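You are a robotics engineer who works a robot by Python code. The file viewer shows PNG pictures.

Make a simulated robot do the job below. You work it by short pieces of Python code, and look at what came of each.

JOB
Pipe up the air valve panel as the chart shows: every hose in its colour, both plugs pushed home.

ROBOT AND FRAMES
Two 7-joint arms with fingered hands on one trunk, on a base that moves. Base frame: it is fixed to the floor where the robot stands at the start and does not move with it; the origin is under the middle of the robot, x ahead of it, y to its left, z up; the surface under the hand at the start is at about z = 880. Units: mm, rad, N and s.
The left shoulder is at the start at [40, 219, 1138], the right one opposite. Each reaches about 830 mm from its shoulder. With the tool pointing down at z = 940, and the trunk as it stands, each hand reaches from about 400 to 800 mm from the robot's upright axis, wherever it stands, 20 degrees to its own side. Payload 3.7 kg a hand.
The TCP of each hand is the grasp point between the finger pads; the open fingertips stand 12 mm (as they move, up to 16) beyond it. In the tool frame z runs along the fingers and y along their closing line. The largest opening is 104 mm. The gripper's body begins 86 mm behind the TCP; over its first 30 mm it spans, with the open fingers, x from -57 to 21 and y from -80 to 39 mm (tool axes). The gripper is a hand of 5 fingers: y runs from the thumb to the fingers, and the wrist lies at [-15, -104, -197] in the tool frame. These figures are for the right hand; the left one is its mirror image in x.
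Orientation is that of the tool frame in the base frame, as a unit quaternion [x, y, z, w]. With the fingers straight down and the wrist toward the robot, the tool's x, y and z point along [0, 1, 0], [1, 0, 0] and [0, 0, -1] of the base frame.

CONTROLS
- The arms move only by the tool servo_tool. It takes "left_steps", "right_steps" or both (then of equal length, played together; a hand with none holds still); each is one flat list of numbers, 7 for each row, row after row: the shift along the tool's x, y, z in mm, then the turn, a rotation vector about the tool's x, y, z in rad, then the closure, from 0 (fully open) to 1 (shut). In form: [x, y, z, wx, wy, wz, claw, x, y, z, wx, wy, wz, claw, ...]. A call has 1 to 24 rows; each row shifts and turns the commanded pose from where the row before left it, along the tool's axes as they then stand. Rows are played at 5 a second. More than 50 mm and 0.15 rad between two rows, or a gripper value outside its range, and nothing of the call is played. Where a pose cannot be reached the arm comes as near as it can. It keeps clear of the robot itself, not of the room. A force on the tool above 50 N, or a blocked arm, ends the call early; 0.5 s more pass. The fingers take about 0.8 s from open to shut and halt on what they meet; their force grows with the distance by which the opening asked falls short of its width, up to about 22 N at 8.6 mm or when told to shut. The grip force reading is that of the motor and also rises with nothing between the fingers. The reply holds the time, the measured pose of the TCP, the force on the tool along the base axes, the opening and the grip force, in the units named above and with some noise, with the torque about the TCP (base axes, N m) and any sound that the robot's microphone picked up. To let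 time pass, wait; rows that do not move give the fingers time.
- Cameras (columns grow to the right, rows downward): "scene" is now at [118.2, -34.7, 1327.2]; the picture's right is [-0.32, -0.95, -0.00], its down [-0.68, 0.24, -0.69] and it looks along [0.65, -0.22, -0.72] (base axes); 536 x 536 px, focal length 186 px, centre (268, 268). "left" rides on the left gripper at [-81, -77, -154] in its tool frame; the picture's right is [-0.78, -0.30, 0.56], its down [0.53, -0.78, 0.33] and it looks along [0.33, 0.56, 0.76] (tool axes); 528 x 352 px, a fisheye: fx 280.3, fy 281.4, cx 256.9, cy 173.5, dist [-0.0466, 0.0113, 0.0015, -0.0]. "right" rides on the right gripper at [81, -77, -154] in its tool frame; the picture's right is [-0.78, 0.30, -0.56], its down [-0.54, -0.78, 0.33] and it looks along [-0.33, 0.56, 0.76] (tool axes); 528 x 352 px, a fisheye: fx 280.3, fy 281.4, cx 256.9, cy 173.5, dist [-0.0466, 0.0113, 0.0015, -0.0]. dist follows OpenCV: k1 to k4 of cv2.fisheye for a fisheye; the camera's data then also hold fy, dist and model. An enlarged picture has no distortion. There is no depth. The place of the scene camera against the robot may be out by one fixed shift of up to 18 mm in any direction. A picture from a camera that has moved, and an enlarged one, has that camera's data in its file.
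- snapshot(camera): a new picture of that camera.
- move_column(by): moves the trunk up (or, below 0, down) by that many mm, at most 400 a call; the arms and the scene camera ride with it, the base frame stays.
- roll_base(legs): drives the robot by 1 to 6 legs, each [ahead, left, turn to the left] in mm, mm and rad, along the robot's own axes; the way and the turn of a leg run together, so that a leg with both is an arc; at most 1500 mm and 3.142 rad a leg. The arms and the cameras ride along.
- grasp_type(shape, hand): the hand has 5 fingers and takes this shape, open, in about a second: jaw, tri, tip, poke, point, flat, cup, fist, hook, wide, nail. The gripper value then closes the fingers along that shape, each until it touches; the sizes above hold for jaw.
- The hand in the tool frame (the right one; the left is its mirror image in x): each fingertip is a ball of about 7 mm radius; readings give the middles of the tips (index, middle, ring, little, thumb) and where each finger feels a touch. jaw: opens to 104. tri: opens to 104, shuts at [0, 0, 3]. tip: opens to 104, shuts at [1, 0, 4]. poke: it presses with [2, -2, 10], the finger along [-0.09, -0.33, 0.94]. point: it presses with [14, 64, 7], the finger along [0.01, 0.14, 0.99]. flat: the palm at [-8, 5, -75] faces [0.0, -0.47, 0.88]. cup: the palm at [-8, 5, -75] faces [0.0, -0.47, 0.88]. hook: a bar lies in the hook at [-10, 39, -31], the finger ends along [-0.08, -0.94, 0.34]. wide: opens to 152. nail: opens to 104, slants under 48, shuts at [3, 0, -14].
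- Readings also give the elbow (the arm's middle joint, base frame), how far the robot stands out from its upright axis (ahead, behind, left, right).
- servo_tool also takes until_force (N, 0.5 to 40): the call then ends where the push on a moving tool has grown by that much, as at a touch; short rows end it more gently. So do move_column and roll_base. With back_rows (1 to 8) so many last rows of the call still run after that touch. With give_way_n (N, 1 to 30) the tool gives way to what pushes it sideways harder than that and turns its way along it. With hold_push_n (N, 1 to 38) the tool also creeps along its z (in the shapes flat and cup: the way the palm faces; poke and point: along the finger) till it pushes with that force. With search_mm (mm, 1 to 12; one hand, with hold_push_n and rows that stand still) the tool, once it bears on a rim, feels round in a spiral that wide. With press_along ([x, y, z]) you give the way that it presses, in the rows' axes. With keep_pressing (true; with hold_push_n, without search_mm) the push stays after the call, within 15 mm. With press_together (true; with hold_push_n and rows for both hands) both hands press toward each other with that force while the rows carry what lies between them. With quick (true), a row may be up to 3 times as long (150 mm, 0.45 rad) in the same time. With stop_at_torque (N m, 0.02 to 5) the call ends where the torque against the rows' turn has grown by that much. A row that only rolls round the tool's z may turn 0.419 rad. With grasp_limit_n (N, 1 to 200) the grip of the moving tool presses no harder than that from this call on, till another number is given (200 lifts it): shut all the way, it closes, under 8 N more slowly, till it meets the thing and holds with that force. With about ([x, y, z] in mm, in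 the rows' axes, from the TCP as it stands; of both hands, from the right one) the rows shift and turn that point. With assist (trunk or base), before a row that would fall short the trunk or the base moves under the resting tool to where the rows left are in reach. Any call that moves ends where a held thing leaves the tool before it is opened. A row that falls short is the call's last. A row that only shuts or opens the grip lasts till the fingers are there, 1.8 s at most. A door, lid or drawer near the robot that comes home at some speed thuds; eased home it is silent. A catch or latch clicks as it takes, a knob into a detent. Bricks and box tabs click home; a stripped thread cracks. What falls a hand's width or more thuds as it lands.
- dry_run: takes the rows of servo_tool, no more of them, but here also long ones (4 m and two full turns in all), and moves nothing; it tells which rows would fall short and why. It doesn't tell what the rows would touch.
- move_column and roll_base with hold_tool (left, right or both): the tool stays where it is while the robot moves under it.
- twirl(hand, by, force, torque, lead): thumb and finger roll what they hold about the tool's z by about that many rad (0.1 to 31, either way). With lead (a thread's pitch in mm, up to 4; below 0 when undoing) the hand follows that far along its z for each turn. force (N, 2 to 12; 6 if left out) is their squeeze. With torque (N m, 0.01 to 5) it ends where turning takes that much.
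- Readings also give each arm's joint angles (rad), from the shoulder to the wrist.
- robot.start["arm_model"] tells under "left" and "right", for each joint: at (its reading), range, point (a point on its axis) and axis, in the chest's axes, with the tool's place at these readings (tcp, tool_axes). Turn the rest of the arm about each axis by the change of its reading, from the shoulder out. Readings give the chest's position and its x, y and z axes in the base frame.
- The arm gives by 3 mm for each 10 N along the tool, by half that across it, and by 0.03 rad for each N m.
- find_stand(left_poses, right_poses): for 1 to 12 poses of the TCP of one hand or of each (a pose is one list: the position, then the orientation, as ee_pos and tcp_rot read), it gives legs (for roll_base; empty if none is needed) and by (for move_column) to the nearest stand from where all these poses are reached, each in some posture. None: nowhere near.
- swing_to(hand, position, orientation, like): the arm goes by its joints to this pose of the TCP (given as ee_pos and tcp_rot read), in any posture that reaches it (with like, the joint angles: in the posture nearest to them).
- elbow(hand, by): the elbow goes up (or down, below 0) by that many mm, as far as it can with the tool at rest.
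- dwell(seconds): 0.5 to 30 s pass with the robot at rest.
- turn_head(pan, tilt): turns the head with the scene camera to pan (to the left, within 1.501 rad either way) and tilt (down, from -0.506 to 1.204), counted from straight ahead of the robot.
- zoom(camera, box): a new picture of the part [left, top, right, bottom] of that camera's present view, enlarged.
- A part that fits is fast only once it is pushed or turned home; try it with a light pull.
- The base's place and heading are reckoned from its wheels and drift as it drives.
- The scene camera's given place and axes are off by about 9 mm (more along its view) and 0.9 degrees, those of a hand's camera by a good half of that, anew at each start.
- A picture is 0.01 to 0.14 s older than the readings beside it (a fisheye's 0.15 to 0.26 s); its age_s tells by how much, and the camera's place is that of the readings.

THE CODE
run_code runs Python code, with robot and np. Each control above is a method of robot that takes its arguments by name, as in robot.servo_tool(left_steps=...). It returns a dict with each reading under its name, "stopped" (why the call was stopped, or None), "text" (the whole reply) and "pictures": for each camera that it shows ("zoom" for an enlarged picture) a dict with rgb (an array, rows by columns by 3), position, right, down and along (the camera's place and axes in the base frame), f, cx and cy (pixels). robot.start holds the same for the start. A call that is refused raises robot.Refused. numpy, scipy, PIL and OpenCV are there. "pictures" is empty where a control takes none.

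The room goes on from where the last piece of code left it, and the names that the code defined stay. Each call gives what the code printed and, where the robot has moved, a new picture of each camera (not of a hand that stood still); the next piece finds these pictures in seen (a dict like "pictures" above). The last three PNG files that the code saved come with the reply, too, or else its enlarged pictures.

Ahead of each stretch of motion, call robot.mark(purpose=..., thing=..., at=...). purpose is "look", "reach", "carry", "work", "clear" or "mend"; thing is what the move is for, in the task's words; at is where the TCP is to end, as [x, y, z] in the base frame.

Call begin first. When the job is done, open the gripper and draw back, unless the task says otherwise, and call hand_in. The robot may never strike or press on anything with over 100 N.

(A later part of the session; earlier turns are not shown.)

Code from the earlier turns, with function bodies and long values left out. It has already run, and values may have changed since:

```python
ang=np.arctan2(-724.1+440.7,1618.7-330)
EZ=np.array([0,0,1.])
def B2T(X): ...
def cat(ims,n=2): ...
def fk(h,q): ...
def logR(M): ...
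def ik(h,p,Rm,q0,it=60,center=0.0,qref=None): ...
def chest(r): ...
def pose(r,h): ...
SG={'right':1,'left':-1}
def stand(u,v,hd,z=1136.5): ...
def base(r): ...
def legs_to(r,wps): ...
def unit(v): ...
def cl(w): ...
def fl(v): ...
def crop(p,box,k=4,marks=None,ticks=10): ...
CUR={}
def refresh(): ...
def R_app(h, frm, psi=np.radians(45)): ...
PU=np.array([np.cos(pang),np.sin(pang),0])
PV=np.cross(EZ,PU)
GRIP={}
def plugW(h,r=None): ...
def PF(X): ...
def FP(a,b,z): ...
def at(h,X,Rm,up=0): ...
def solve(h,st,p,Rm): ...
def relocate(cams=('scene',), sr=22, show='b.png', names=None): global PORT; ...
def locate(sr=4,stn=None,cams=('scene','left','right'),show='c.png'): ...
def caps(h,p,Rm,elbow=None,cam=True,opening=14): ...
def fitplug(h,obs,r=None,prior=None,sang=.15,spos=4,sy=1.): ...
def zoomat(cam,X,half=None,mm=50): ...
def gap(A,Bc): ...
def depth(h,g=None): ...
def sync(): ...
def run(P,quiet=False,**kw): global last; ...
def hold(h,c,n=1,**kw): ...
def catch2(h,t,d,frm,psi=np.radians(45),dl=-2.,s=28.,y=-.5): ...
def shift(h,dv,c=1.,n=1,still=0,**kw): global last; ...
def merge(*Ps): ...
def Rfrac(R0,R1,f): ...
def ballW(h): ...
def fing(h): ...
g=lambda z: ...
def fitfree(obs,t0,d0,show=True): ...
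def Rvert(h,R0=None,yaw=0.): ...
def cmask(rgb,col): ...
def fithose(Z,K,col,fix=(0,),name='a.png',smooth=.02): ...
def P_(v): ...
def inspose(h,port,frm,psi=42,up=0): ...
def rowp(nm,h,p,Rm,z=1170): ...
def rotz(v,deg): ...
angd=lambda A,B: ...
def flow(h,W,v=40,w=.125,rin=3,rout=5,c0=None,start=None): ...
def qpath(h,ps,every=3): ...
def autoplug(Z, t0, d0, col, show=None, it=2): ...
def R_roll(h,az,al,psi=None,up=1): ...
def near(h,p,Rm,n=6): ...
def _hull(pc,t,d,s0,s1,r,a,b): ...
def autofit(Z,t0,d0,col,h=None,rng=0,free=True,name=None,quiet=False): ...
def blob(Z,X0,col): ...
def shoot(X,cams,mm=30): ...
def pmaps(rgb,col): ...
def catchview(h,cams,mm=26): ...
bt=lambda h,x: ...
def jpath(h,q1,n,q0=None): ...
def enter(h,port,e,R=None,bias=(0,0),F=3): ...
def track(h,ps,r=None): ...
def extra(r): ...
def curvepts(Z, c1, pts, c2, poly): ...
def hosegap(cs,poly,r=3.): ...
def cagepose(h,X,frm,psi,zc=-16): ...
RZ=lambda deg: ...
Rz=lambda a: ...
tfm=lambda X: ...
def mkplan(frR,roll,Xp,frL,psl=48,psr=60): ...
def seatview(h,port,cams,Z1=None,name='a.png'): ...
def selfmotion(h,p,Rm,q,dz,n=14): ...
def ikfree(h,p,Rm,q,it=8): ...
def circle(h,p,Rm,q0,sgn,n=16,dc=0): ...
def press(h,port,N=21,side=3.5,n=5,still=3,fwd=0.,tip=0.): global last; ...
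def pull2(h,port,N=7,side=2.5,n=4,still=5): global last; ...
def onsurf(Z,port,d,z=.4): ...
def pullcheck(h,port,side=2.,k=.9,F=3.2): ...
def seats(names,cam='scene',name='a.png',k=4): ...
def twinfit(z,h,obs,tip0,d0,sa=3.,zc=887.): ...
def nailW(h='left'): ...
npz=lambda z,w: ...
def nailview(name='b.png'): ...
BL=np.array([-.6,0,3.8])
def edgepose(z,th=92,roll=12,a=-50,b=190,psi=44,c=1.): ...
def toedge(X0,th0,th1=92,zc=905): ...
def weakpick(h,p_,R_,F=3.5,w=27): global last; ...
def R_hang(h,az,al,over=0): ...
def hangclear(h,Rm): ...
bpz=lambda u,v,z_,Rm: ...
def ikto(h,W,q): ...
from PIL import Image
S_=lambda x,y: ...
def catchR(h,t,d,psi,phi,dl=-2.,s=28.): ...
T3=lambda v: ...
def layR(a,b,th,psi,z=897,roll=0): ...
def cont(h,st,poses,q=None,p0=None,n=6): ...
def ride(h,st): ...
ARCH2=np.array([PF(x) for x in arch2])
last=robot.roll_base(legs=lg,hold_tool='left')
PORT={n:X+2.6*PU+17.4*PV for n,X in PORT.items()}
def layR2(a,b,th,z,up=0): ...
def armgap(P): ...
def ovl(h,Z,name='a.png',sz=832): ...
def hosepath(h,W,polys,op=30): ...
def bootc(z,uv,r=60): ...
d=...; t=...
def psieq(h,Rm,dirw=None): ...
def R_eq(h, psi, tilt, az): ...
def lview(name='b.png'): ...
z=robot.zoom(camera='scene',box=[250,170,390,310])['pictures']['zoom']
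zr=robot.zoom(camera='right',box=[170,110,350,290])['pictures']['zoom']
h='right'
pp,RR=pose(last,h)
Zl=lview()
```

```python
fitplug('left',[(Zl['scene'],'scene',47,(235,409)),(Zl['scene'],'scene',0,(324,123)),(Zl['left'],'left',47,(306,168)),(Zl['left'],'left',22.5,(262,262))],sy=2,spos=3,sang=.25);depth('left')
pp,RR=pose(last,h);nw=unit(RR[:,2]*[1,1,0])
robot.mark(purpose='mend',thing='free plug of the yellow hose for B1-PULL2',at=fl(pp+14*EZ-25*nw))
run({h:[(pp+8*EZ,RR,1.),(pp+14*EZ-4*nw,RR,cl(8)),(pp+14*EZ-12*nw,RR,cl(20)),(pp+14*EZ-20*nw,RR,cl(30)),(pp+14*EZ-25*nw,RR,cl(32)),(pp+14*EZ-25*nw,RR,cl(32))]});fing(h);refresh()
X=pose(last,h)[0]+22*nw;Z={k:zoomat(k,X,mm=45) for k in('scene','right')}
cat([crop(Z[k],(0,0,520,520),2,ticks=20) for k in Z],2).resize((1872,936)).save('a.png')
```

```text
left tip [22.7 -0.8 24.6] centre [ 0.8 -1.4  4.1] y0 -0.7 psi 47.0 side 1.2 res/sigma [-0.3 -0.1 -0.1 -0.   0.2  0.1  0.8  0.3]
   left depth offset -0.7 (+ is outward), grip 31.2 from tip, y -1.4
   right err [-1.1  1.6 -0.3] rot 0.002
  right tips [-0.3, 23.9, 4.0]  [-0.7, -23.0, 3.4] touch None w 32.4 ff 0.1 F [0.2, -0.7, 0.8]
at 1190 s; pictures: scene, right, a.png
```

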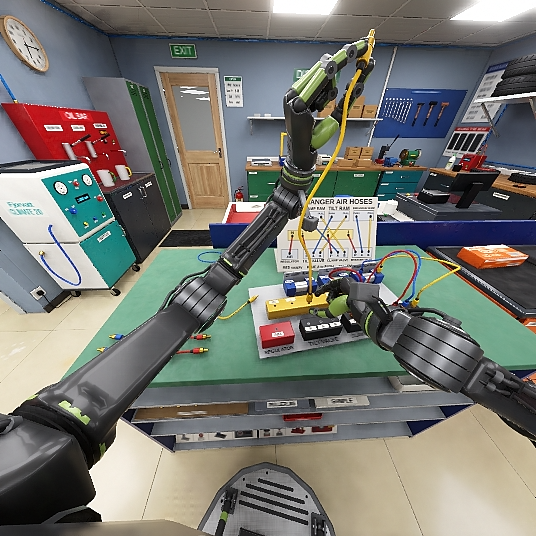

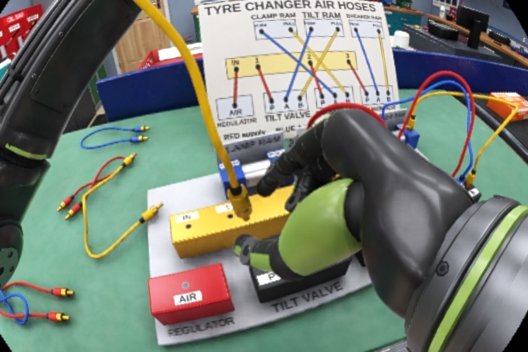

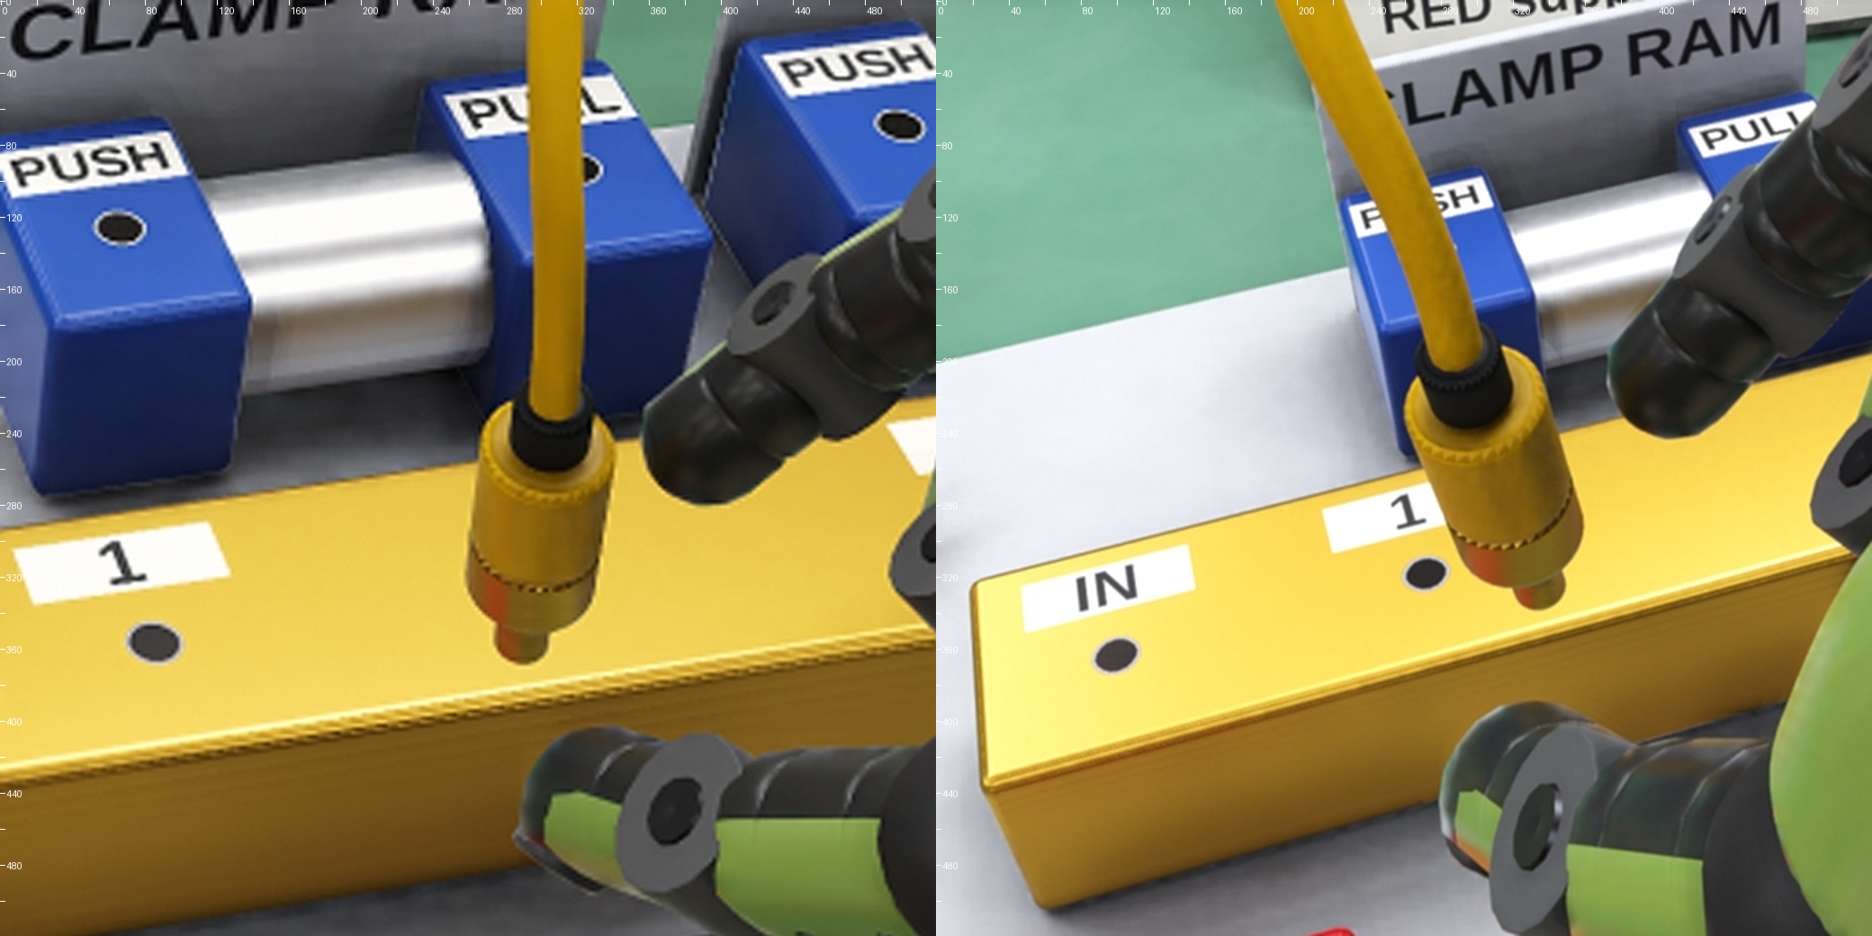

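```python
t,d=fitfree([(Z['scene'],'scene',0,(290,357),.5),(Z['scene'],'scene',47,(308.5,227),.5),(Z['right'],'right',0,(335,327),.6),(Z['right'],'right',47,(290,199),.5)],t,d)
p_,R_,nw=catch2(h,t,d,55,np.radians(41),dl=-1.2);print('move',T3(p_-pose(last,h)[0]),'turn',np.degrees(np.linalg.norm(logR(R_.T@pose(last,h)[1]))))
W=flow(h,[(p_,R_,cl(26))],v=10,rin=1,rout=3)
run({h:W});pp,RR=pose(last,h);GRIP[h]=(RR.T@(t-pp),RR.T@d);depth(h);Z=catchview(h,('scene','right'))
```

```text
tip [  75.4   -7.9 1026.8] dir [ 0.1  0.2 -1. ] res [-0.3 -0.1  0.2  0.1  0.4  0.1 -0.2 -0.1]
move [-9.5 12.2  2. ] turn 3.2342893229251186
   right err [-0.  -1.6  0.7] rot 0.003
   right depth offset -0.3 (+ is outward), grip 29.0 from tip, y 0.6
  right tips [-0.1, 19.8, 4.0]  [0.0, -19.9, 3.1] touch None w 24.3 ff 0.1 F [0.1, 0.5, 0.9]
at 1191 s; pictures: scene, right, a.png
```

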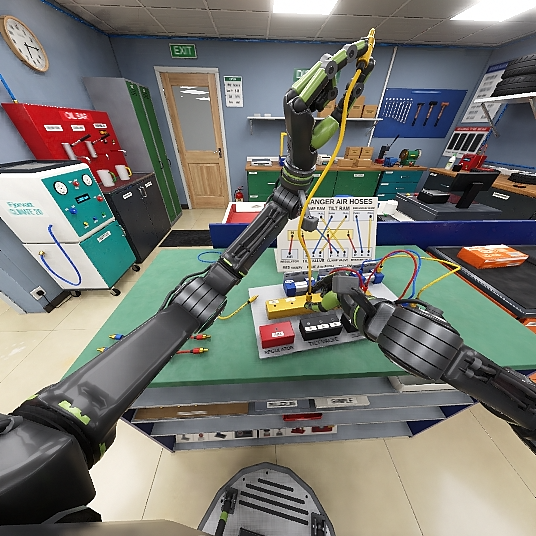

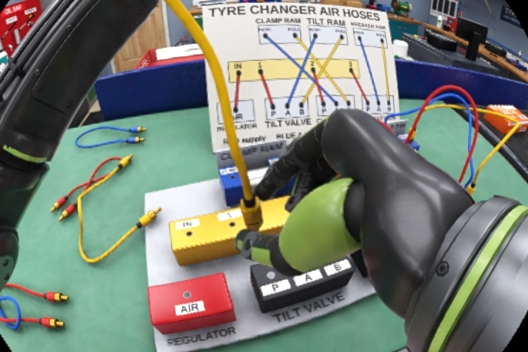

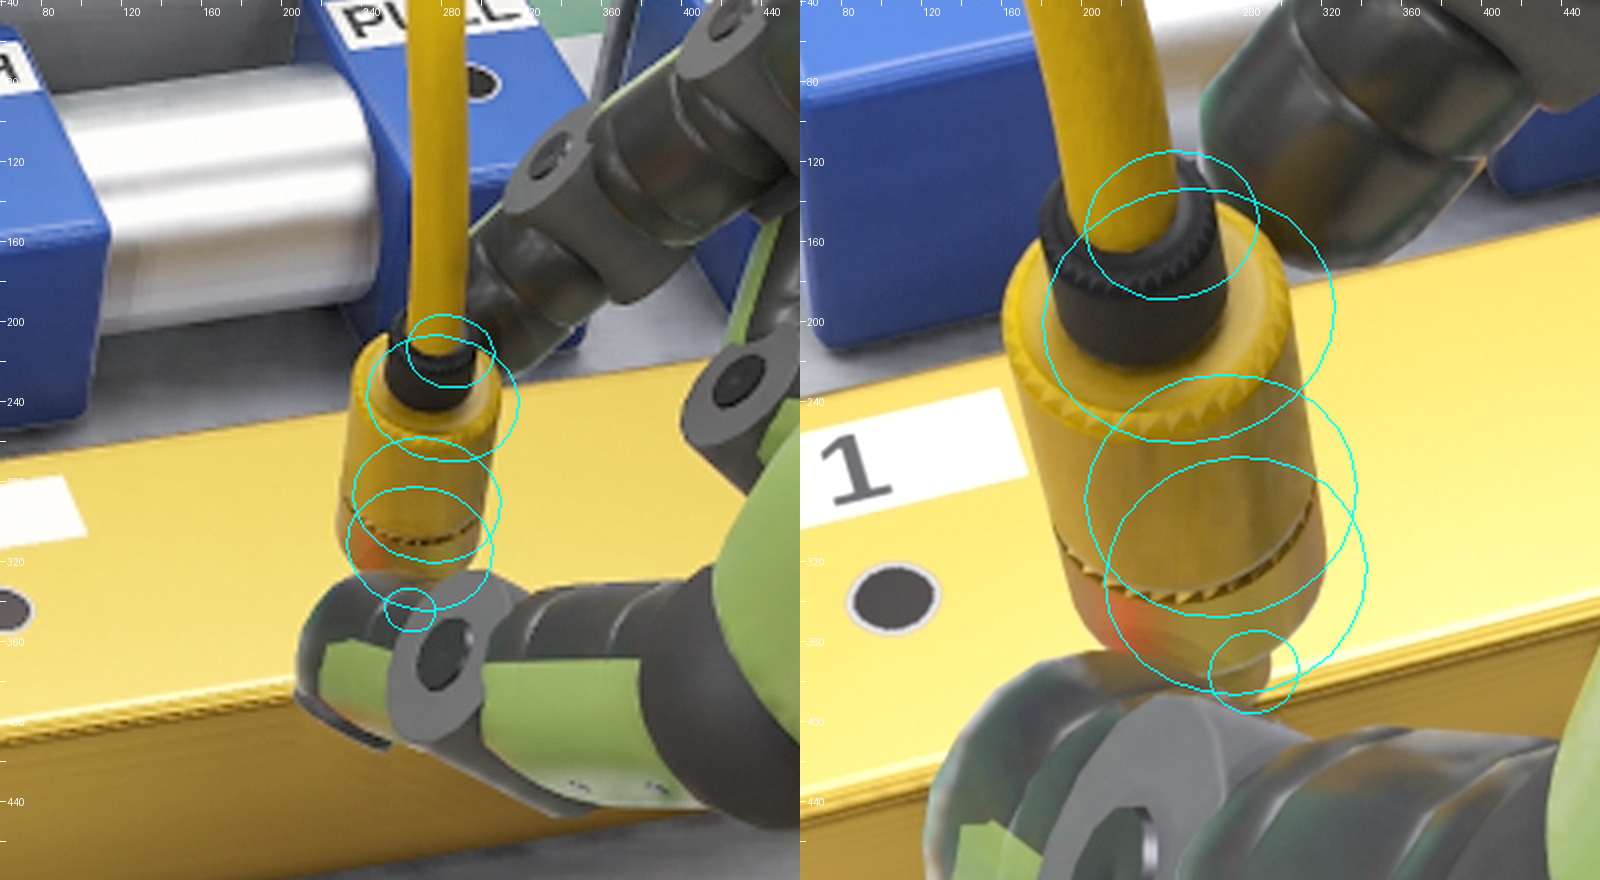

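```python
fitplug(h,[(Z['scene'],'scene',47,(277,209)),(Z['scene'],'scene',22.5,(265,281)),(Z['right'],'right',47,(223.5,150)),(Z['right'],'right',22.5,(249,280))],sy=4,spos=6)
dl0,s0,y0,n_=depth(h);tw,dw_=plugW(h);RR=pose(last,h)[1]
mv=RR@((dl0+1.6)*n_*.85+np.array([0,y0+.5,0])*.6+(s0-28.5)*GRIP[h][1]*.8);print('mv',mv.round(1))
shift(h,mv,c=cl(21),n=1,still=2);pp,RR=pose(last,h);GRIP[h]=(RR.T@(tw-pp),RR.T@dw_);depth(h);Z=catchview(h,('scene','right'))
```

```text
right tip [-15.9  -0.7  25.1] centre [ 3.7 -0.3  2.3] y0 -0.0 psi 40.7 side -0.7 res/sigma [-0.1  0.3  0.   0.2  0.1 -0.5 -0.  -0.4]
   right depth offset 1.4 (+ is outward), grip 26.9 from tip, y -0.4
mv [-2.1  1.4  1.3]
   right depth offset -0.2 (+ is outward), grip 27.0 from tip, y -1.4
  right tips [0.3, 17.3, 4.2]  [0.0, -18.1, 3.1] touch None w 17.1 ff 0.1 F [0.2, 0.2, 0.8]
at 1193 s; pictures: scene, a.png
```

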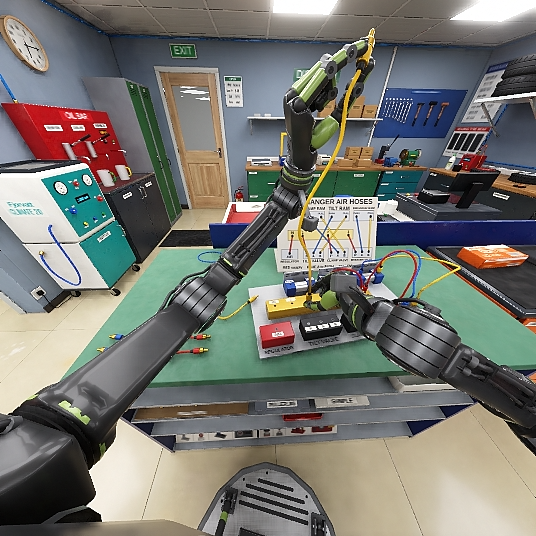

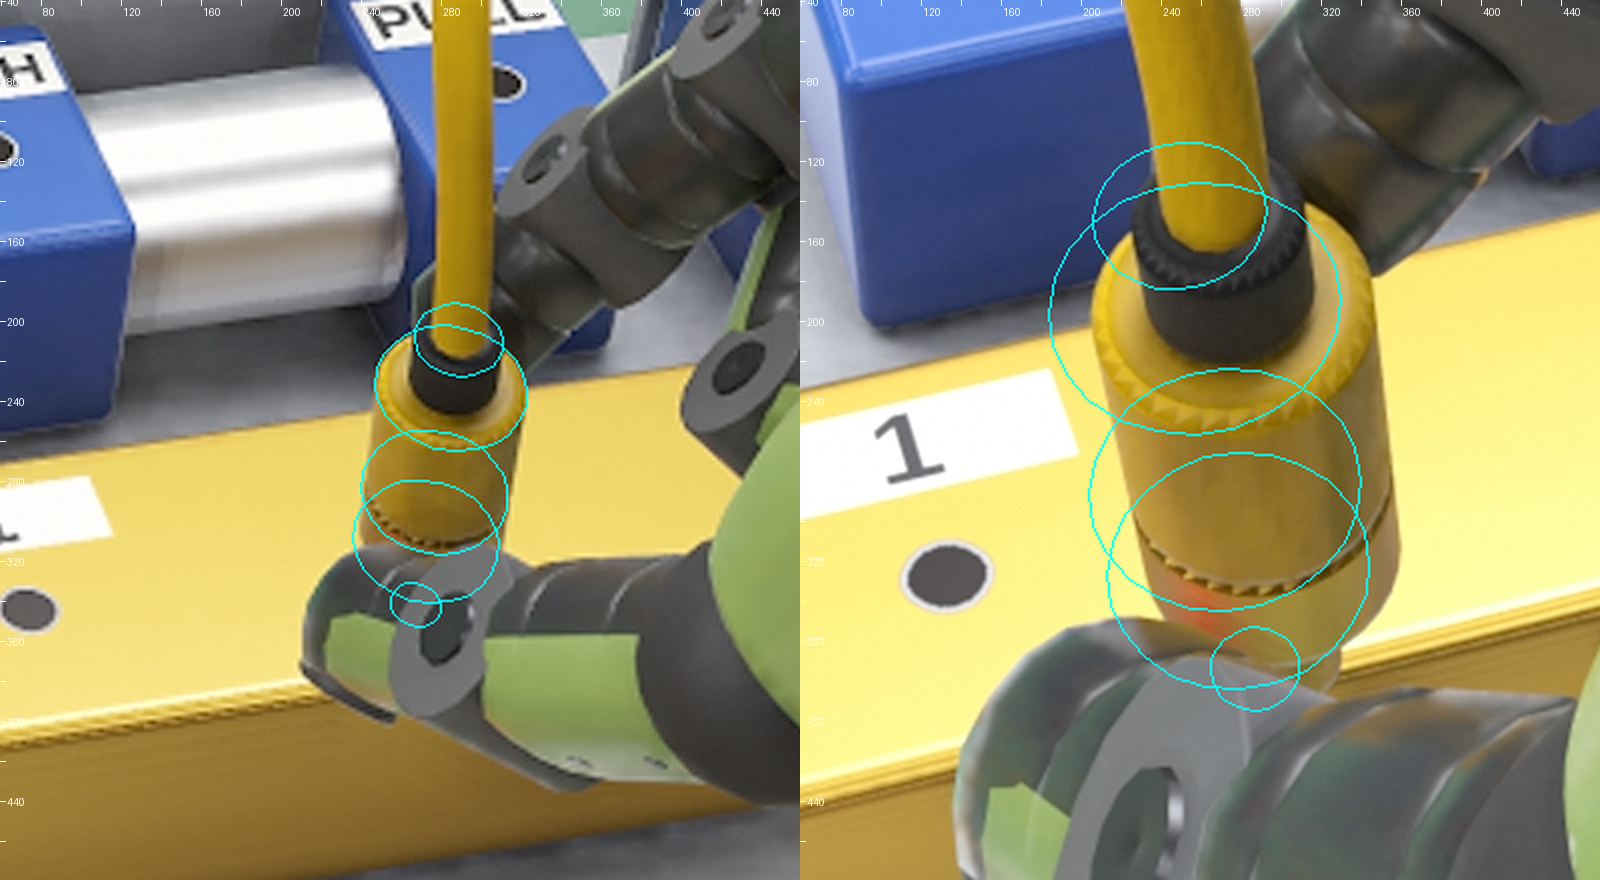

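```python
fitplug(h,[(Z['right'],'right',47,(268.5,151)),(Z['right'],'right',22.5,(291,277))],sy=1.5,spos=4);depth(h)
hold(h,1.,n=2,grasp_limit_n=200);Z=catchview(h,('scene','right'));Zl=lview()
```

```text
right tip [-19.1  -0.6  23.7] centre [ 0.6 -0.5  1. ] y0 -0.4 psi 40.9 side -0.1 res/sigma [-0.  -0.1 -0.1 -0.1]
   right depth offset -1.8 (+ is outward), grip 27.9 from tip, y -0.5
  right tips [2.0, 10.6, 4.0]  [1.0, -10.3, 1.9] touch [[0.3, 7.5, 2.4], None, None, None, [0.3, -5.9, 2.9]] w 8.7 ff 21.8 F [-0.2, 0.4, -0.6]
at 1195 s; pictures: scene, right, a.png, b.png
```

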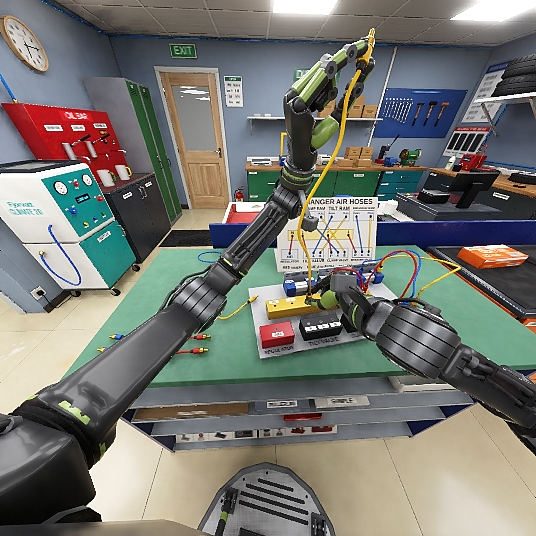

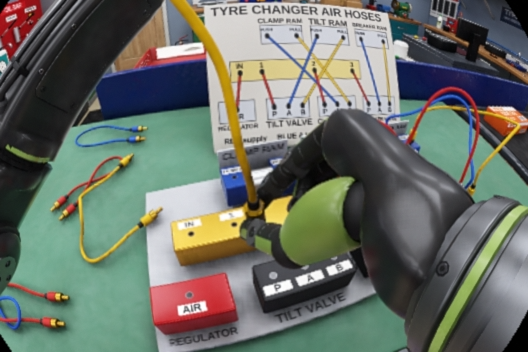

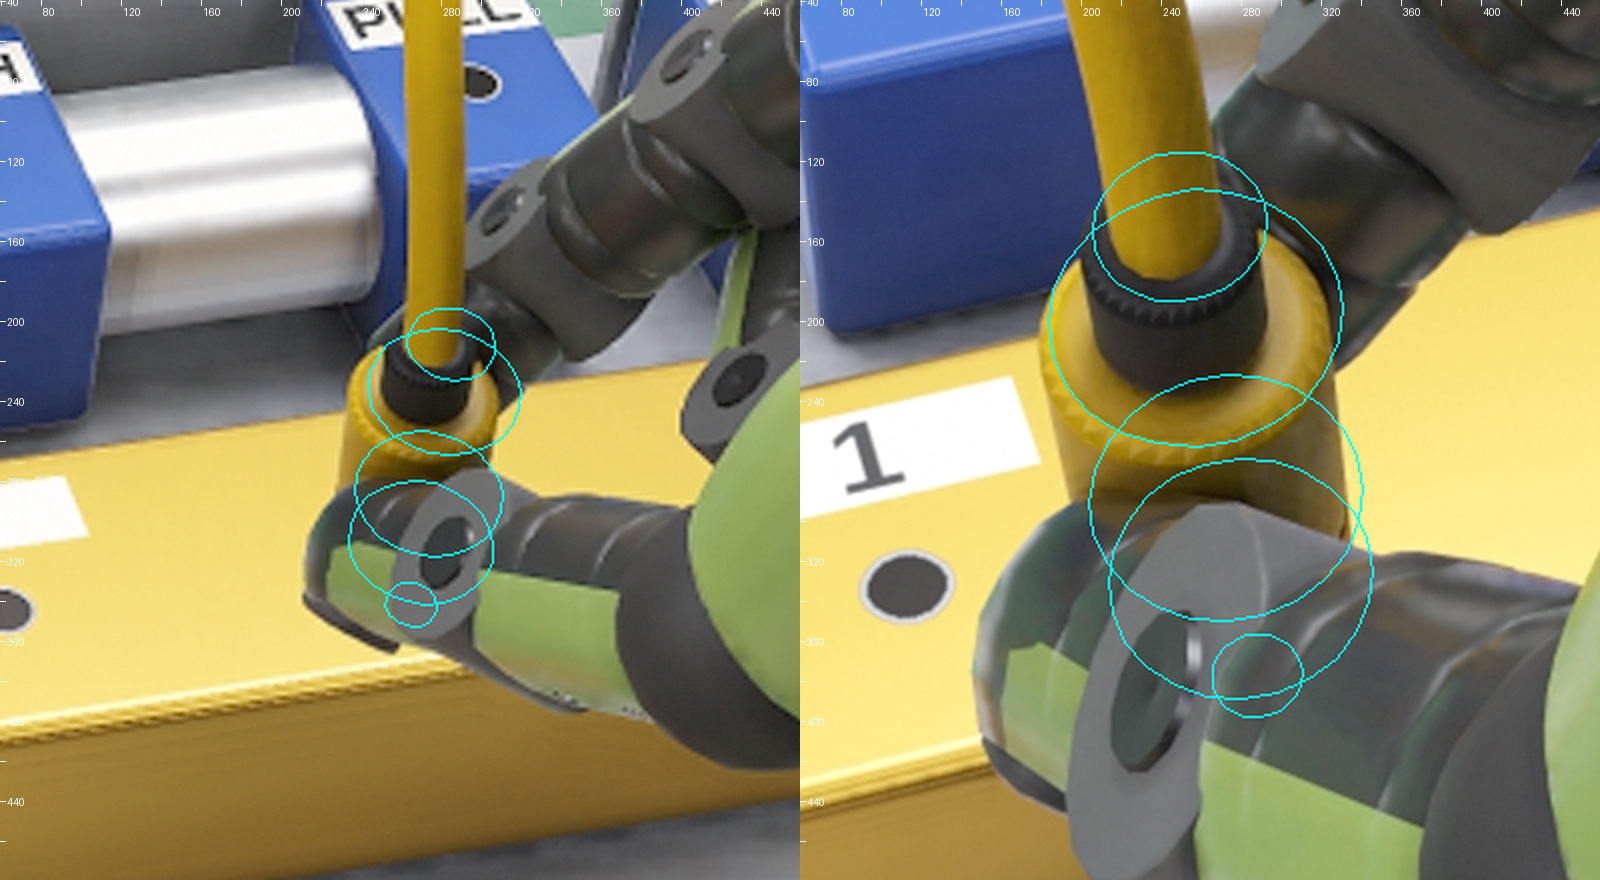

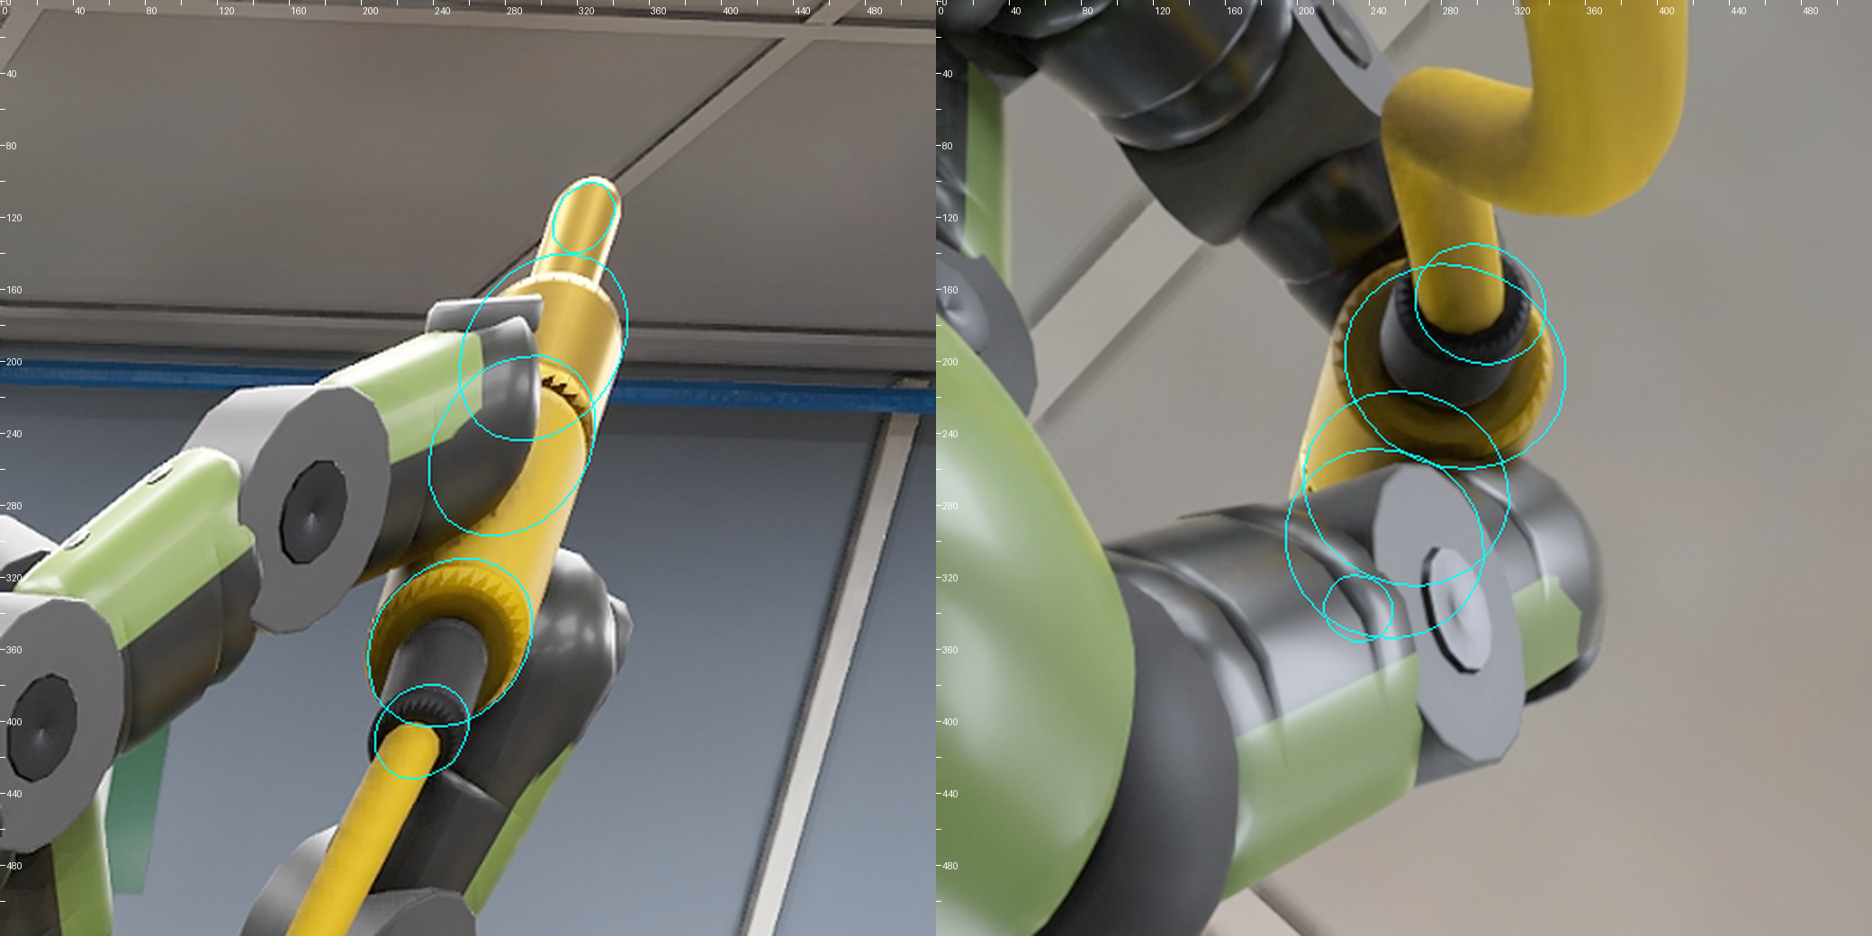

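```python
fitplug('right',[(Z['right'],'right',47,(243,163)),(Z['scene'],'scene',47,(276,216))],sy=1.5,spos=3,sang=.06);depth('right')
fitplug('left',[(Zl['scene'],'scene',47,(230,407)),(Zl['scene'],'scene',0,(327,115)),(Zl['left'],'left',47,(293,168)),(Zl['left'],'left',22.5,(256,264))],sy=2,spos=3,sang=.25);depth('left')
c,Cm=chest(last);st=(c,Cm)
arch2=np.array([FP(*x) for x in ARCH2[[0,1,2,3,4,5,6,8,9,10,11,12]]]);arch2=np.r_[[FP(227,0,935)],arch2,[FP(207,82,935)]]
m3=np.array([FP(319,82,935),FP(319,82,1000),FP(325,70,1070),FP(345,35,1110),FP(361,0,1040),FP(361,0,935)]);pu3=np.array([FP(359.5,167.5,935),FP(359.5,167.5,1000),FP(400,130,1050)])
def chartgap(cs): return min((236+.45*(x[2]-880))-PF(x)[1]-r for a,b,r in cs for x in(a,b) if x[2]<1290 and PF(x)[0]>-r)
def Rfor(h,fr): return Rvert(h,R_app(h,fr,np.arctan2(-SG[h]*GRIP[h][1][0],GRIP[h][1][2])))
for fr in(-85,-95,-105,-115,-125):
    p_,R_,_=at('left',PORT['PULL2'],Rfor('left',fr),-12);m_,q_=solve('left',st,p_,R_);cs=caps('left',p_,R_,elbow=None if q_ is None else c+Cm@fk('left',q_)[2][3],opening=22)
    print('L',fr,'m %.2f'%m_,None if q_ is None else np.round(q_,1),'arch %.0f m3 %.0f chart %.0f'%(hosegap(cs,arch2),hosegap(cs,m3),chartgap(cs)))
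for fr in(0,10,22,35):
    p_,R_,_=at('right',PORT['B1'],Rfor('right',fr),-12);m_,q_=cont('right',st,[(p_,R_)]);cs=caps('right',p_,R_,opening=22)
    print('R',fr,m_,np.round(q_,1),'arch %.0f'%hosegap(cs,arch2),'left %.0f'%gap(cs,caps('left',*at('left',PORT['PULL2'],Rfor('left',-105),0)[:2]))[0])
```

```text
right tip [-19.7   0.3  26. ] centre [ 0.2 -0.1  3.5] y0 0.5 psi 41.5 side 0.9 res/sigma [-0.4 -0.2  0.3 -0.1]
   right depth offset -0.5 (+ is outward), grip 30.0 from tip, y -0.1
left tip [22.6 -0.3 25.1] centre [ 1.2 -1.1  4. ] y0 -0.7 psi 45.4 side 1.5 res/sigma [-0.2 -0.1 -0.1 -0.   0.1  0.1  0.5 -0. ]
   left depth offset -1.1 (+ is outward), grip 31.5 from tip, y -1.1
L -85 m 0.17 [ 1.2 -0.2 -1.   0.7  0.2 -0.9  1.7] arch -31 m3 48 chart 72
L -95 m 0.21 [ 1.2 -0.2 -1.   0.7  0.5 -0.7  1.5] arch -10 m3 57 chart 61
L -105 m 0.21 [ 1.2 -0.2 -1.   0.6  0.8 -0.7  1.1] arch 16 m3 63 chart 49
L -115 m -1.00 None arch 39 m3 64 chart 39
L -125 m -1.00 None arch 61 m3 66 chart 30
R 0 [0.04] [ 0.5  0.2 -0.8  2.1 -0.4 -2.   1.9] arch 32 left 105
R 10 [0.11] [ 0.6  0.3 -0.8  2.2 -0.2 -1.9  2. ] arch 28 left 115
R 22 [0.12] [ 0.6  0.5 -0.8  2.2  0.1 -1.7  2. ] arch 20 left 120
R 35 [0.12] [ 0.6  0.7 -0.8  2.2  0.3 -1.4  1.9] arch 11 left 116
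at 1195 s; pictures: none, as the robot has not moved
```

```python
LI=at('left',PORT['PULL2'],Rfor('left',-110),-12)[:2];RI=at('right',PORT['B1'],Rfor('right',15),-12)[:2]
Lmid=(FP(230,130,1230),Rfrac(pose(last,'left')[1],LI[1],.55))
for u,v,hd in((543,-321,55),(510,-321,55),(480,-321,55),(480,-321,62),(510,-325,62),(450,-321,58)):
    st=stand(u,v,hd,1176);a=cont('left',st,[pose(last,'left'),Lmid,LI]);b=cont('right',st,[pose(last,'right'),RI]);print(u,v,hd,'L',a[0],np.round(a[1],1),'R',b[0],np.round(b[1],1))
```

```text
543 -321 55 L [0.73, 0.49, 0.52] [ 0.7  0.5 -0.4  1.5  0.7 -1.1  1. ] R [0.38, 0.25] [ 0.8 -0.1 -1.3  1.8 -0.  -1.8  2.1]
510 -321 55 L [0.78, 0.54, 0.58] [ 0.8  0.4 -0.4  1.4  0.6 -1.   1. ] R [0.44, 0.29] [ 0.8  0.  -1.2  1.9 -0.  -1.7  2.1]
480 -321 55 L [0.84, 0.59, 0.6] [ 0.8  0.3 -0.5  1.3  0.6 -1.   1. ] R [0.42, 0.34] [ 0.8  0.1 -1.2  1.9  0.  -1.7  2.1]
480 -321 62 L [0.77, 0.5, 0.51] [ 1.   0.2 -0.6  1.1  0.7 -0.9  1. ] R [0.33, 0.27] [ 0.8  0.2 -1.1  2.  -0.  -1.7  2. ]
510 -325 62 L [0.84, 0.62, 0.61] [ 0.9  0.3 -0.6  1.2  0.7 -1.   1. ] R [0.37, 0.23] [ 0.8  0.1 -1.1  2.  -0.1 -1.8  2.1]
450 -321 58 L [0.79, 0.46, 0.47] [ 0.9  0.2 -0.6  1.1  0.6 -0.9  1. ] R [0.37, 0.36] [ 0.8  0.2 -1.1  2.   0.1 -1.6  2. ]
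at 1195 s; pictures: none, as the robot has not moved
```

```python
lg=legs_to(last,[(478,-321,55)]);print(lg)
robot.mark(purpose='carry',thing='yellow hose for B1-PULL2',at=fl(pose(last,'right')[0]))
last=robot.roll_base(legs=lg,hold_tool='both');print(last['stopped'],extra(last));sync();c,Cm=chest(last)
print(B2T(c),np.degrees(base(last)[1]-ang),B2T(ballW('left')),B2T(pose(last,'right')[0]));fing('left');fing('right')
PORT0=dict(PORT);relocate(show='c.png',sr=10)
```

```text
[[14.012358718085508, -28.60904517133964, -0.36769346613119325]]
None []
[ 483.3 -318.  1177.9] 54.86784534401339 [ 587.7  130.5 1438.4] [ 571.8  104.4 1058.4]
  left tips [-1.1, 10.4, 3.7]  [-0.1, -12.4, 3.1] touch [[-0.3, 6.6, 3.5], None, None, None, [-0.4, -7.3, 3.1]] w 6.9 ff 22.2 F [0.8, 0.0, -0.7]
  right tips [2.0, 10.6, 4.0]  [1.0, -10.3, 1.9] touch [[1.4, 6.7, 3.3], None, None, None, [0.3, -6.5, 2.9]] w 8.7 ff 21.7 F [-0.2, 0.1, -0.6]
coarse: score 165 th -0.006 shift 2.0 -1.3
at 1198 s; pictures: scene, c.png
```

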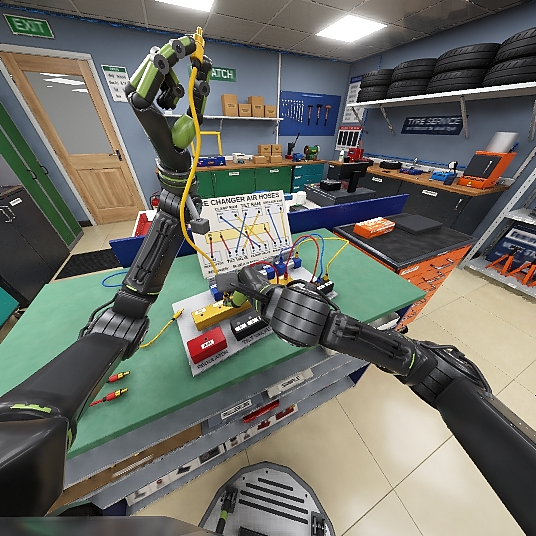

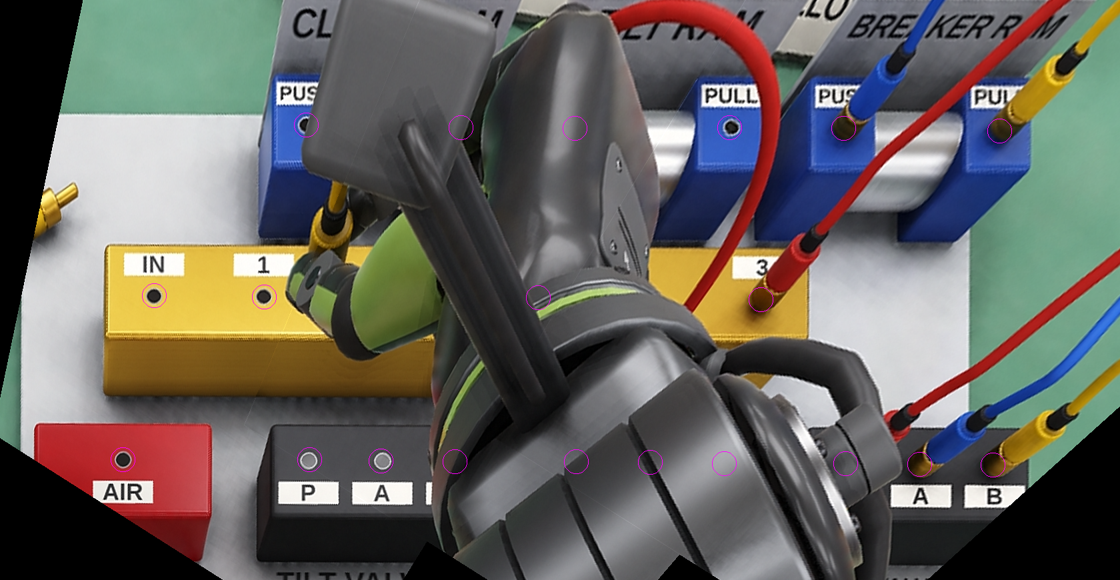

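```python
good=locate(show=None);c,Cm=chest(last)
arch2=np.r_[[FP(227,0,935)],[FP(*x) for x in ARCH2[[0,1,2,3,4,5,6,8,9,10,11,12]]],[FP(207,82,935)]]
RLf=Rfor('left',-110);RRf=Rfor('right',15);Rl0=pose(last,'left')[1];Rr0=pose(last,'right')[1]
bl=lambda a,b,z_,Rm:(FP(a,b,z_)-Rm@BL,Rm,1.)
PL=flow('left',[bl(165,70,1335,Rfrac(Rl0,RLf,.33)),bl(255,140,1180,Rfrac(Rl0,RLf,.72)),at('left',PORT['PULL2'],RLf,75),at('left',PORT['PULL2'],RLf,12)],v=32,w=.12,rin=2,rout=4)
PR=flow('right',[at('right',FP(130,-14,930.5),Rfrac(Rr0,RRf,.7),60),at('right',PORT['B1'],RRf,12)],v=12,w=.06,rin=2,rout=4)
P=merge({'left':PL},{'right':PR});print(len(P['left']),np.degrees(np.linalg.norm(logR(Rl0.T@RLf))))
track('left',P['left']);track('right',P['right']);print(armgap(P))
hosepath('left',P['left'],[arch2,m3],op=14);hosepath('right',P['right'],[arch2],op=14)
def bootd(P):
    o=[]
    for L_,R_ in zip(P['left'],P['right']):
        e=[]
        for k,x in(('left',L_),('right',R_)):
            t_,d_=GRIP[k];e.append((x[0]+x[1]@(t_-47*d_),x[0]+x[1]@(t_-77*d_)))
        o.append(round(np.linalg.norm(e[0][1]-e[1][1])+60))
    return o
print(bootd(P));print([round(chartgap(caps('left',a,b))) if any(PF(x[0])[0]>0 and x[0][2]<1290 for x in caps('left',a,b)) else 0 for a,b,_ in P['left'][6:]])
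print([tuple(np.round(-(b@GRIP['left'][1])@np.c_[PU,PV,EZ],1)) for a,b,_ in P['left'][::4]])
```

```text
refine th -0.0008 shift [-0.2  0.1] s A1 1.0 -0.2 | s AIR 0.3 -0.2 | s IN 0.1 -0.3 | s M1 -0.1 -0.1 | s P1 -0.2 -0.6 | s PULL2 0.8 0.2 | r AIR -0.2 0.2 | r IN -0.4 0.3 | r M1 -0.4 0.4 | r P1 -0.5 -0.3 | r PUSH1 -0.2 0.7
28 142.78587608869307
  track left end [ 0.81  0.2  -0.25  1.35  0.49 -1.14  0.92] min margin 0.51 maxerr 0.0 elbow over table z 932
  track right end [ 0.92  0.08 -1.18  1.93  0.09 -1.73  2.09] min margin 0.26 maxerr 0.0 elbow over table z 9999
[86, 84, 75, 66, 58, 51, 45, 41, 37, 36, 37, 39, 43, 49, 58, 69, 82, 87, 86, 87, 88, 89, 91, 94, 92, 90, 88, 88]
[[162 157 151 146 142 140 139 138 137 136 134 129 123 117 111 106 102  99
   95  92  88  84  74  63  51  42  37  36]
 [278 276 273 273 274 275 277 266 254 241 225 209 193 178 163 148 133 118
  104  91  81  77  73  69  65  64  64  64]
 [981 971 959 948 937 927 918 909 901 894 889 887 885 886 889 894 900 910
  921 934 947 956 959 954 943 935 931 930]]
[[ 63  63  63  62  62  62  60  59  58  58  56  56  55  55  55  55  55  54
   52  48  44  41  37  34  32  30  29  28]
 [984 984 984 983 982 981 980 979 978 977 975 974 972 971 969 967 965 964
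  961 959 957 954 952 950 948 947 946 945]]
[358, 352, 344, 337, 330, 324, 318, 312, 307, 302, 298, 295, 292, 290, 288, 287, 287, 288, 290, 293, 295, 296, 294, 289, 282, 279, 277, 276]
[267, 271, 274, 276, 273, 260, 244, 229, 214, 198, 184, 169, 154, 138, 123, 107, 93, 81, 70, 62, 56, 55]
[(np.float64(-0.4), np.float64(-0.5), np.float64(-0.8)), (np.float64(-0.6), np.float64(-0.7), np.float64(-0.5)), (np.float64(-0.7), np.float64(-0.7), np.float64(-0.1)), (np.float64(-0.6), np.float64(-0.7), np.float64(0.3)), (np.float64(-0.5), np.float64(-0.5), np.float64(0.7)), (np.float64(-0.1), np.float64(-0.2), np.float64(1.0)), (np.float64(0.0), np.float64(0.0), np.float64(1.0))]
at 1198 s; pictures: 3927_zoom.png, 3928_zoom.png, 3929_zoom.png
```

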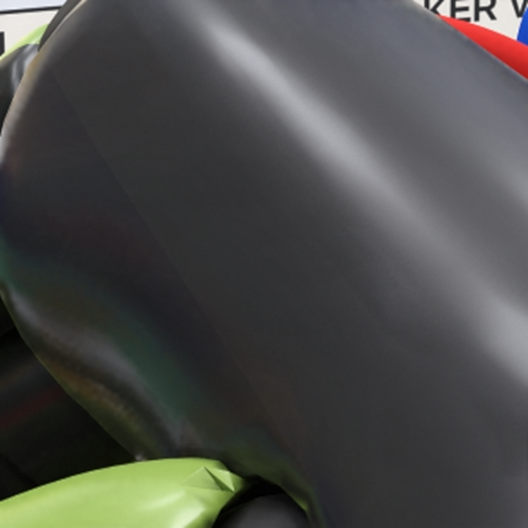

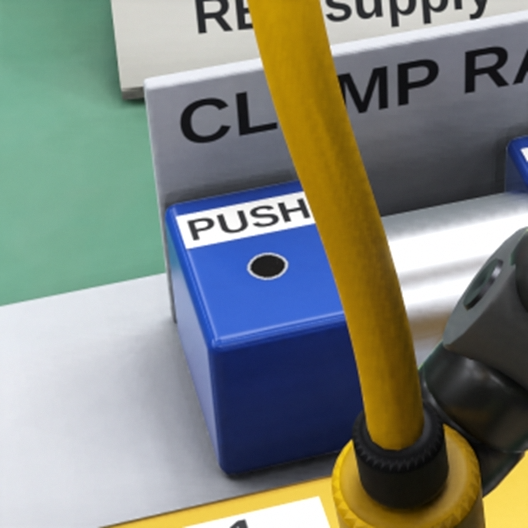

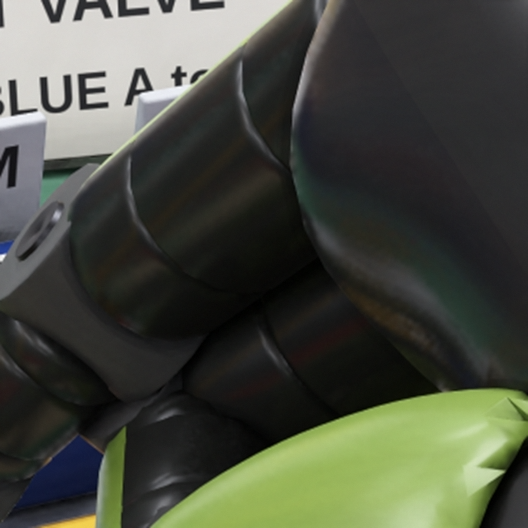

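```python
print(B2T(np.array(last['left_elbow'])),np.round(last['left_joint angles'],2))
def elbows(h,W,center=.03):
    c,Cm=chest(last);q=np.array(last[h+'_joint angles']);o=[]
    for a,b,_ in W:
        q,e,er=ik(h,Cm.T@(a-c),Cm.T@b,q,it=14,center=center);o.append(B2T(c+Cm@fk(h,q)[2][3]))
    print(np.round(o[::3]).astype(int).T)
PL=flow('left',[bl(135,45,1400,Rfrac(Rl0,RLf,.33)),bl(200,105,1315,Rfrac(Rl0,RLf,.66)),bl(275,155,1150,Rfrac(Rl0,RLf,.92)),at('left',PORT['PULL2'],RLf,60),at('left',PORT['PULL2'],RLf,12)],v=34,w=.125,rin=2,rout=4)
N=len(PL);PRa=flow('right',[at('right',FP(112,-16,930.5),Rfrac(Rr0,RRf,.5),112),at('right',FP(150,-10,930.5),Rfrac(Rr0,RRf,.9),70),at('right',PORT['B1'],RRf,12)],v=12,w=.03,rin=2,rout=4)
P=merge({'left':PL},{'right':PRa});print(len(PL),len(PRa));track('left',P['left']);elbows('left',P['left']);elbows('left',P['left'],0.);print(armgap(P));print(bootd(P));hosepath('right',P['right'],[arch2],op=14)
```

```text
[ 345.4  118.2 1030.9] [ 1.   0.5 -0.3  1.7  0.4  0.9  0.6]
27 31
  track left end [ 0.83  0.26 -0.34  1.35  0.54 -1.11  0.99] min margin 0.35 maxerr 0.0 elbow over table z 967
[[ 343  328  342  384  404  408  410  414  418  409  401]
 [ 118  104   85   69   75   92  101  101   96   83   78]
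 [1029 1004  978  967  981 1005 1020 1023 1017  994  983]]
[[ 343  329  342  384  409  421  431  440  446  439  434]
 [ 118  104   85   69   73   86   90   87   79   62   53]
 [1028 1003  978  967  980 1003 1016 1016 1008  983  971]]
[87, 81, 69, 58, 49, 44, 41, 41, 44, 48, 55, 62, 70, 78, 85, 85, 86, 86, 88, 90, 93, 96, 99, 102, 103, 100, 98, 97, 96, 95, 95]
[359, 357, 354, 351, 348, 345, 343, 341, 339, 336, 334, 331, 327, 324, 320, 317, 314, 308, 303, 298, 294, 291, 289, 288, 288, 288, 285, 281, 278, 277, 276]
[[  63   63   63   62   62   62   62   62   61   60   59   58   57   56
    55   52   50   47   45   44   44   44   43   43   42   40   36   33
    30   29   28]
 [ 984  986  988  990  992  994  996  997  999 1000 1002 1003 1005 1006
  1007 1007 1007 1006 1005 1003 1001  999  996  993  990  985  979  974
   970  967  966]]
at 1198 s; pictures: none, as the robot has not moved
```

```python
robot.mark(purpose='carry',thing='yellow hose for B1-PULL2',at=fl(P['left'][-1][0]))
last=robot.elbow(hand='left',by=70);print(last['stopped'],extra(last));sync();c,Cm=chest(last)
print(B2T(np.array(last['left_elbow'])),np.round(last['left_joint angles'],2),B2T(ballW('left')));fing('left')
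Rl0=pose(last,'left')[1]
PL=flow('left',[bl(140,48,1390,Rfrac(Rl0,RLf,.33)),bl(205,108,1300,Rfrac(Rl0,RLf,.66)),bl(277,156,1140,Rfrac(Rl0,RLf,.92)),at('left',PORT['PULL2'],RLf,60),at('left',PORT['PULL2'],RLf,12)],v=34,w=.125,rin=2,rout=4)
PRa=flow('right',[at('right',FP(112,-16,930.5),Rfrac(Rr0,RRf,.5),105),at('right',FP(150,-10,930.5),Rfrac(Rr0,RRf,.9),65),at('right',PORT['B1'],RRf,12)],v=12,w=.04,rin=2,rout=4)
P=merge({'left':PL},{'right':PRa});print(len(PL),len(PRa));track('left',P['left']);elbows('left',P['left'],0.);print(armgap(P));print(bootd(P));hosepath('left',P['left'],[arch2],op=14)
```

```text
None []
[ 279.8  142.1 1103.1] [ 1.2  0.8 -0.8  1.7  0.9  1.1  0.2] [ 586.5  130.2 1438.4]
  left tips [-1.1, 10.4, 3.7]  [-0.1, -12.4, 3.1] touch [[-1.0, 6.7, 3.9], None, None, None, [-1.5, -7.0, 3.0]] w 7.0 ff 22.5 F [0.4, 0.8, 0.7]
27 25
  track left end [ 2.04  0.33 -2.54  1.38  2.83  0.13  0.64] min margin 0.03 maxerr 166.6 elbow over table z 1053
[[ 275  249  239  213  191  245  321  382  406]
 [ 143  131  121  127  126   59   52   86  115]
 [1098 1079 1060 1105 1205 1392 1413 1368 1313]]
[87, 78, 65, 54, 46, 41, 39, 41, 45, 52, 59, 67, 78, 85, 87, 90, 94, 100, 104, 106, 107, 106, 103, 100, 97, 96, 96]
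[359, 356, 353, 349, 346, 342, 339, 335, 332, 329, 325, 321, 317, 315, 312, 307, 301, 296, 292, 289, 288, 288, 286, 282, 278, 277, 276]
[[ 170  168  168  171  175  180  187  193  200  205  205  204  202  195
   185  170  154  138  125  113  102   86   70   58   48   41   38]
 [1051 1045 1037 1029 1020 1011 1006 1017 1037 1057 1074 1111 1159 1220
  1230 1230 1223 1195 1166 1136 1105 1073 1040 1012  991  978  974]]
at 1200 s; pictures: scene
```

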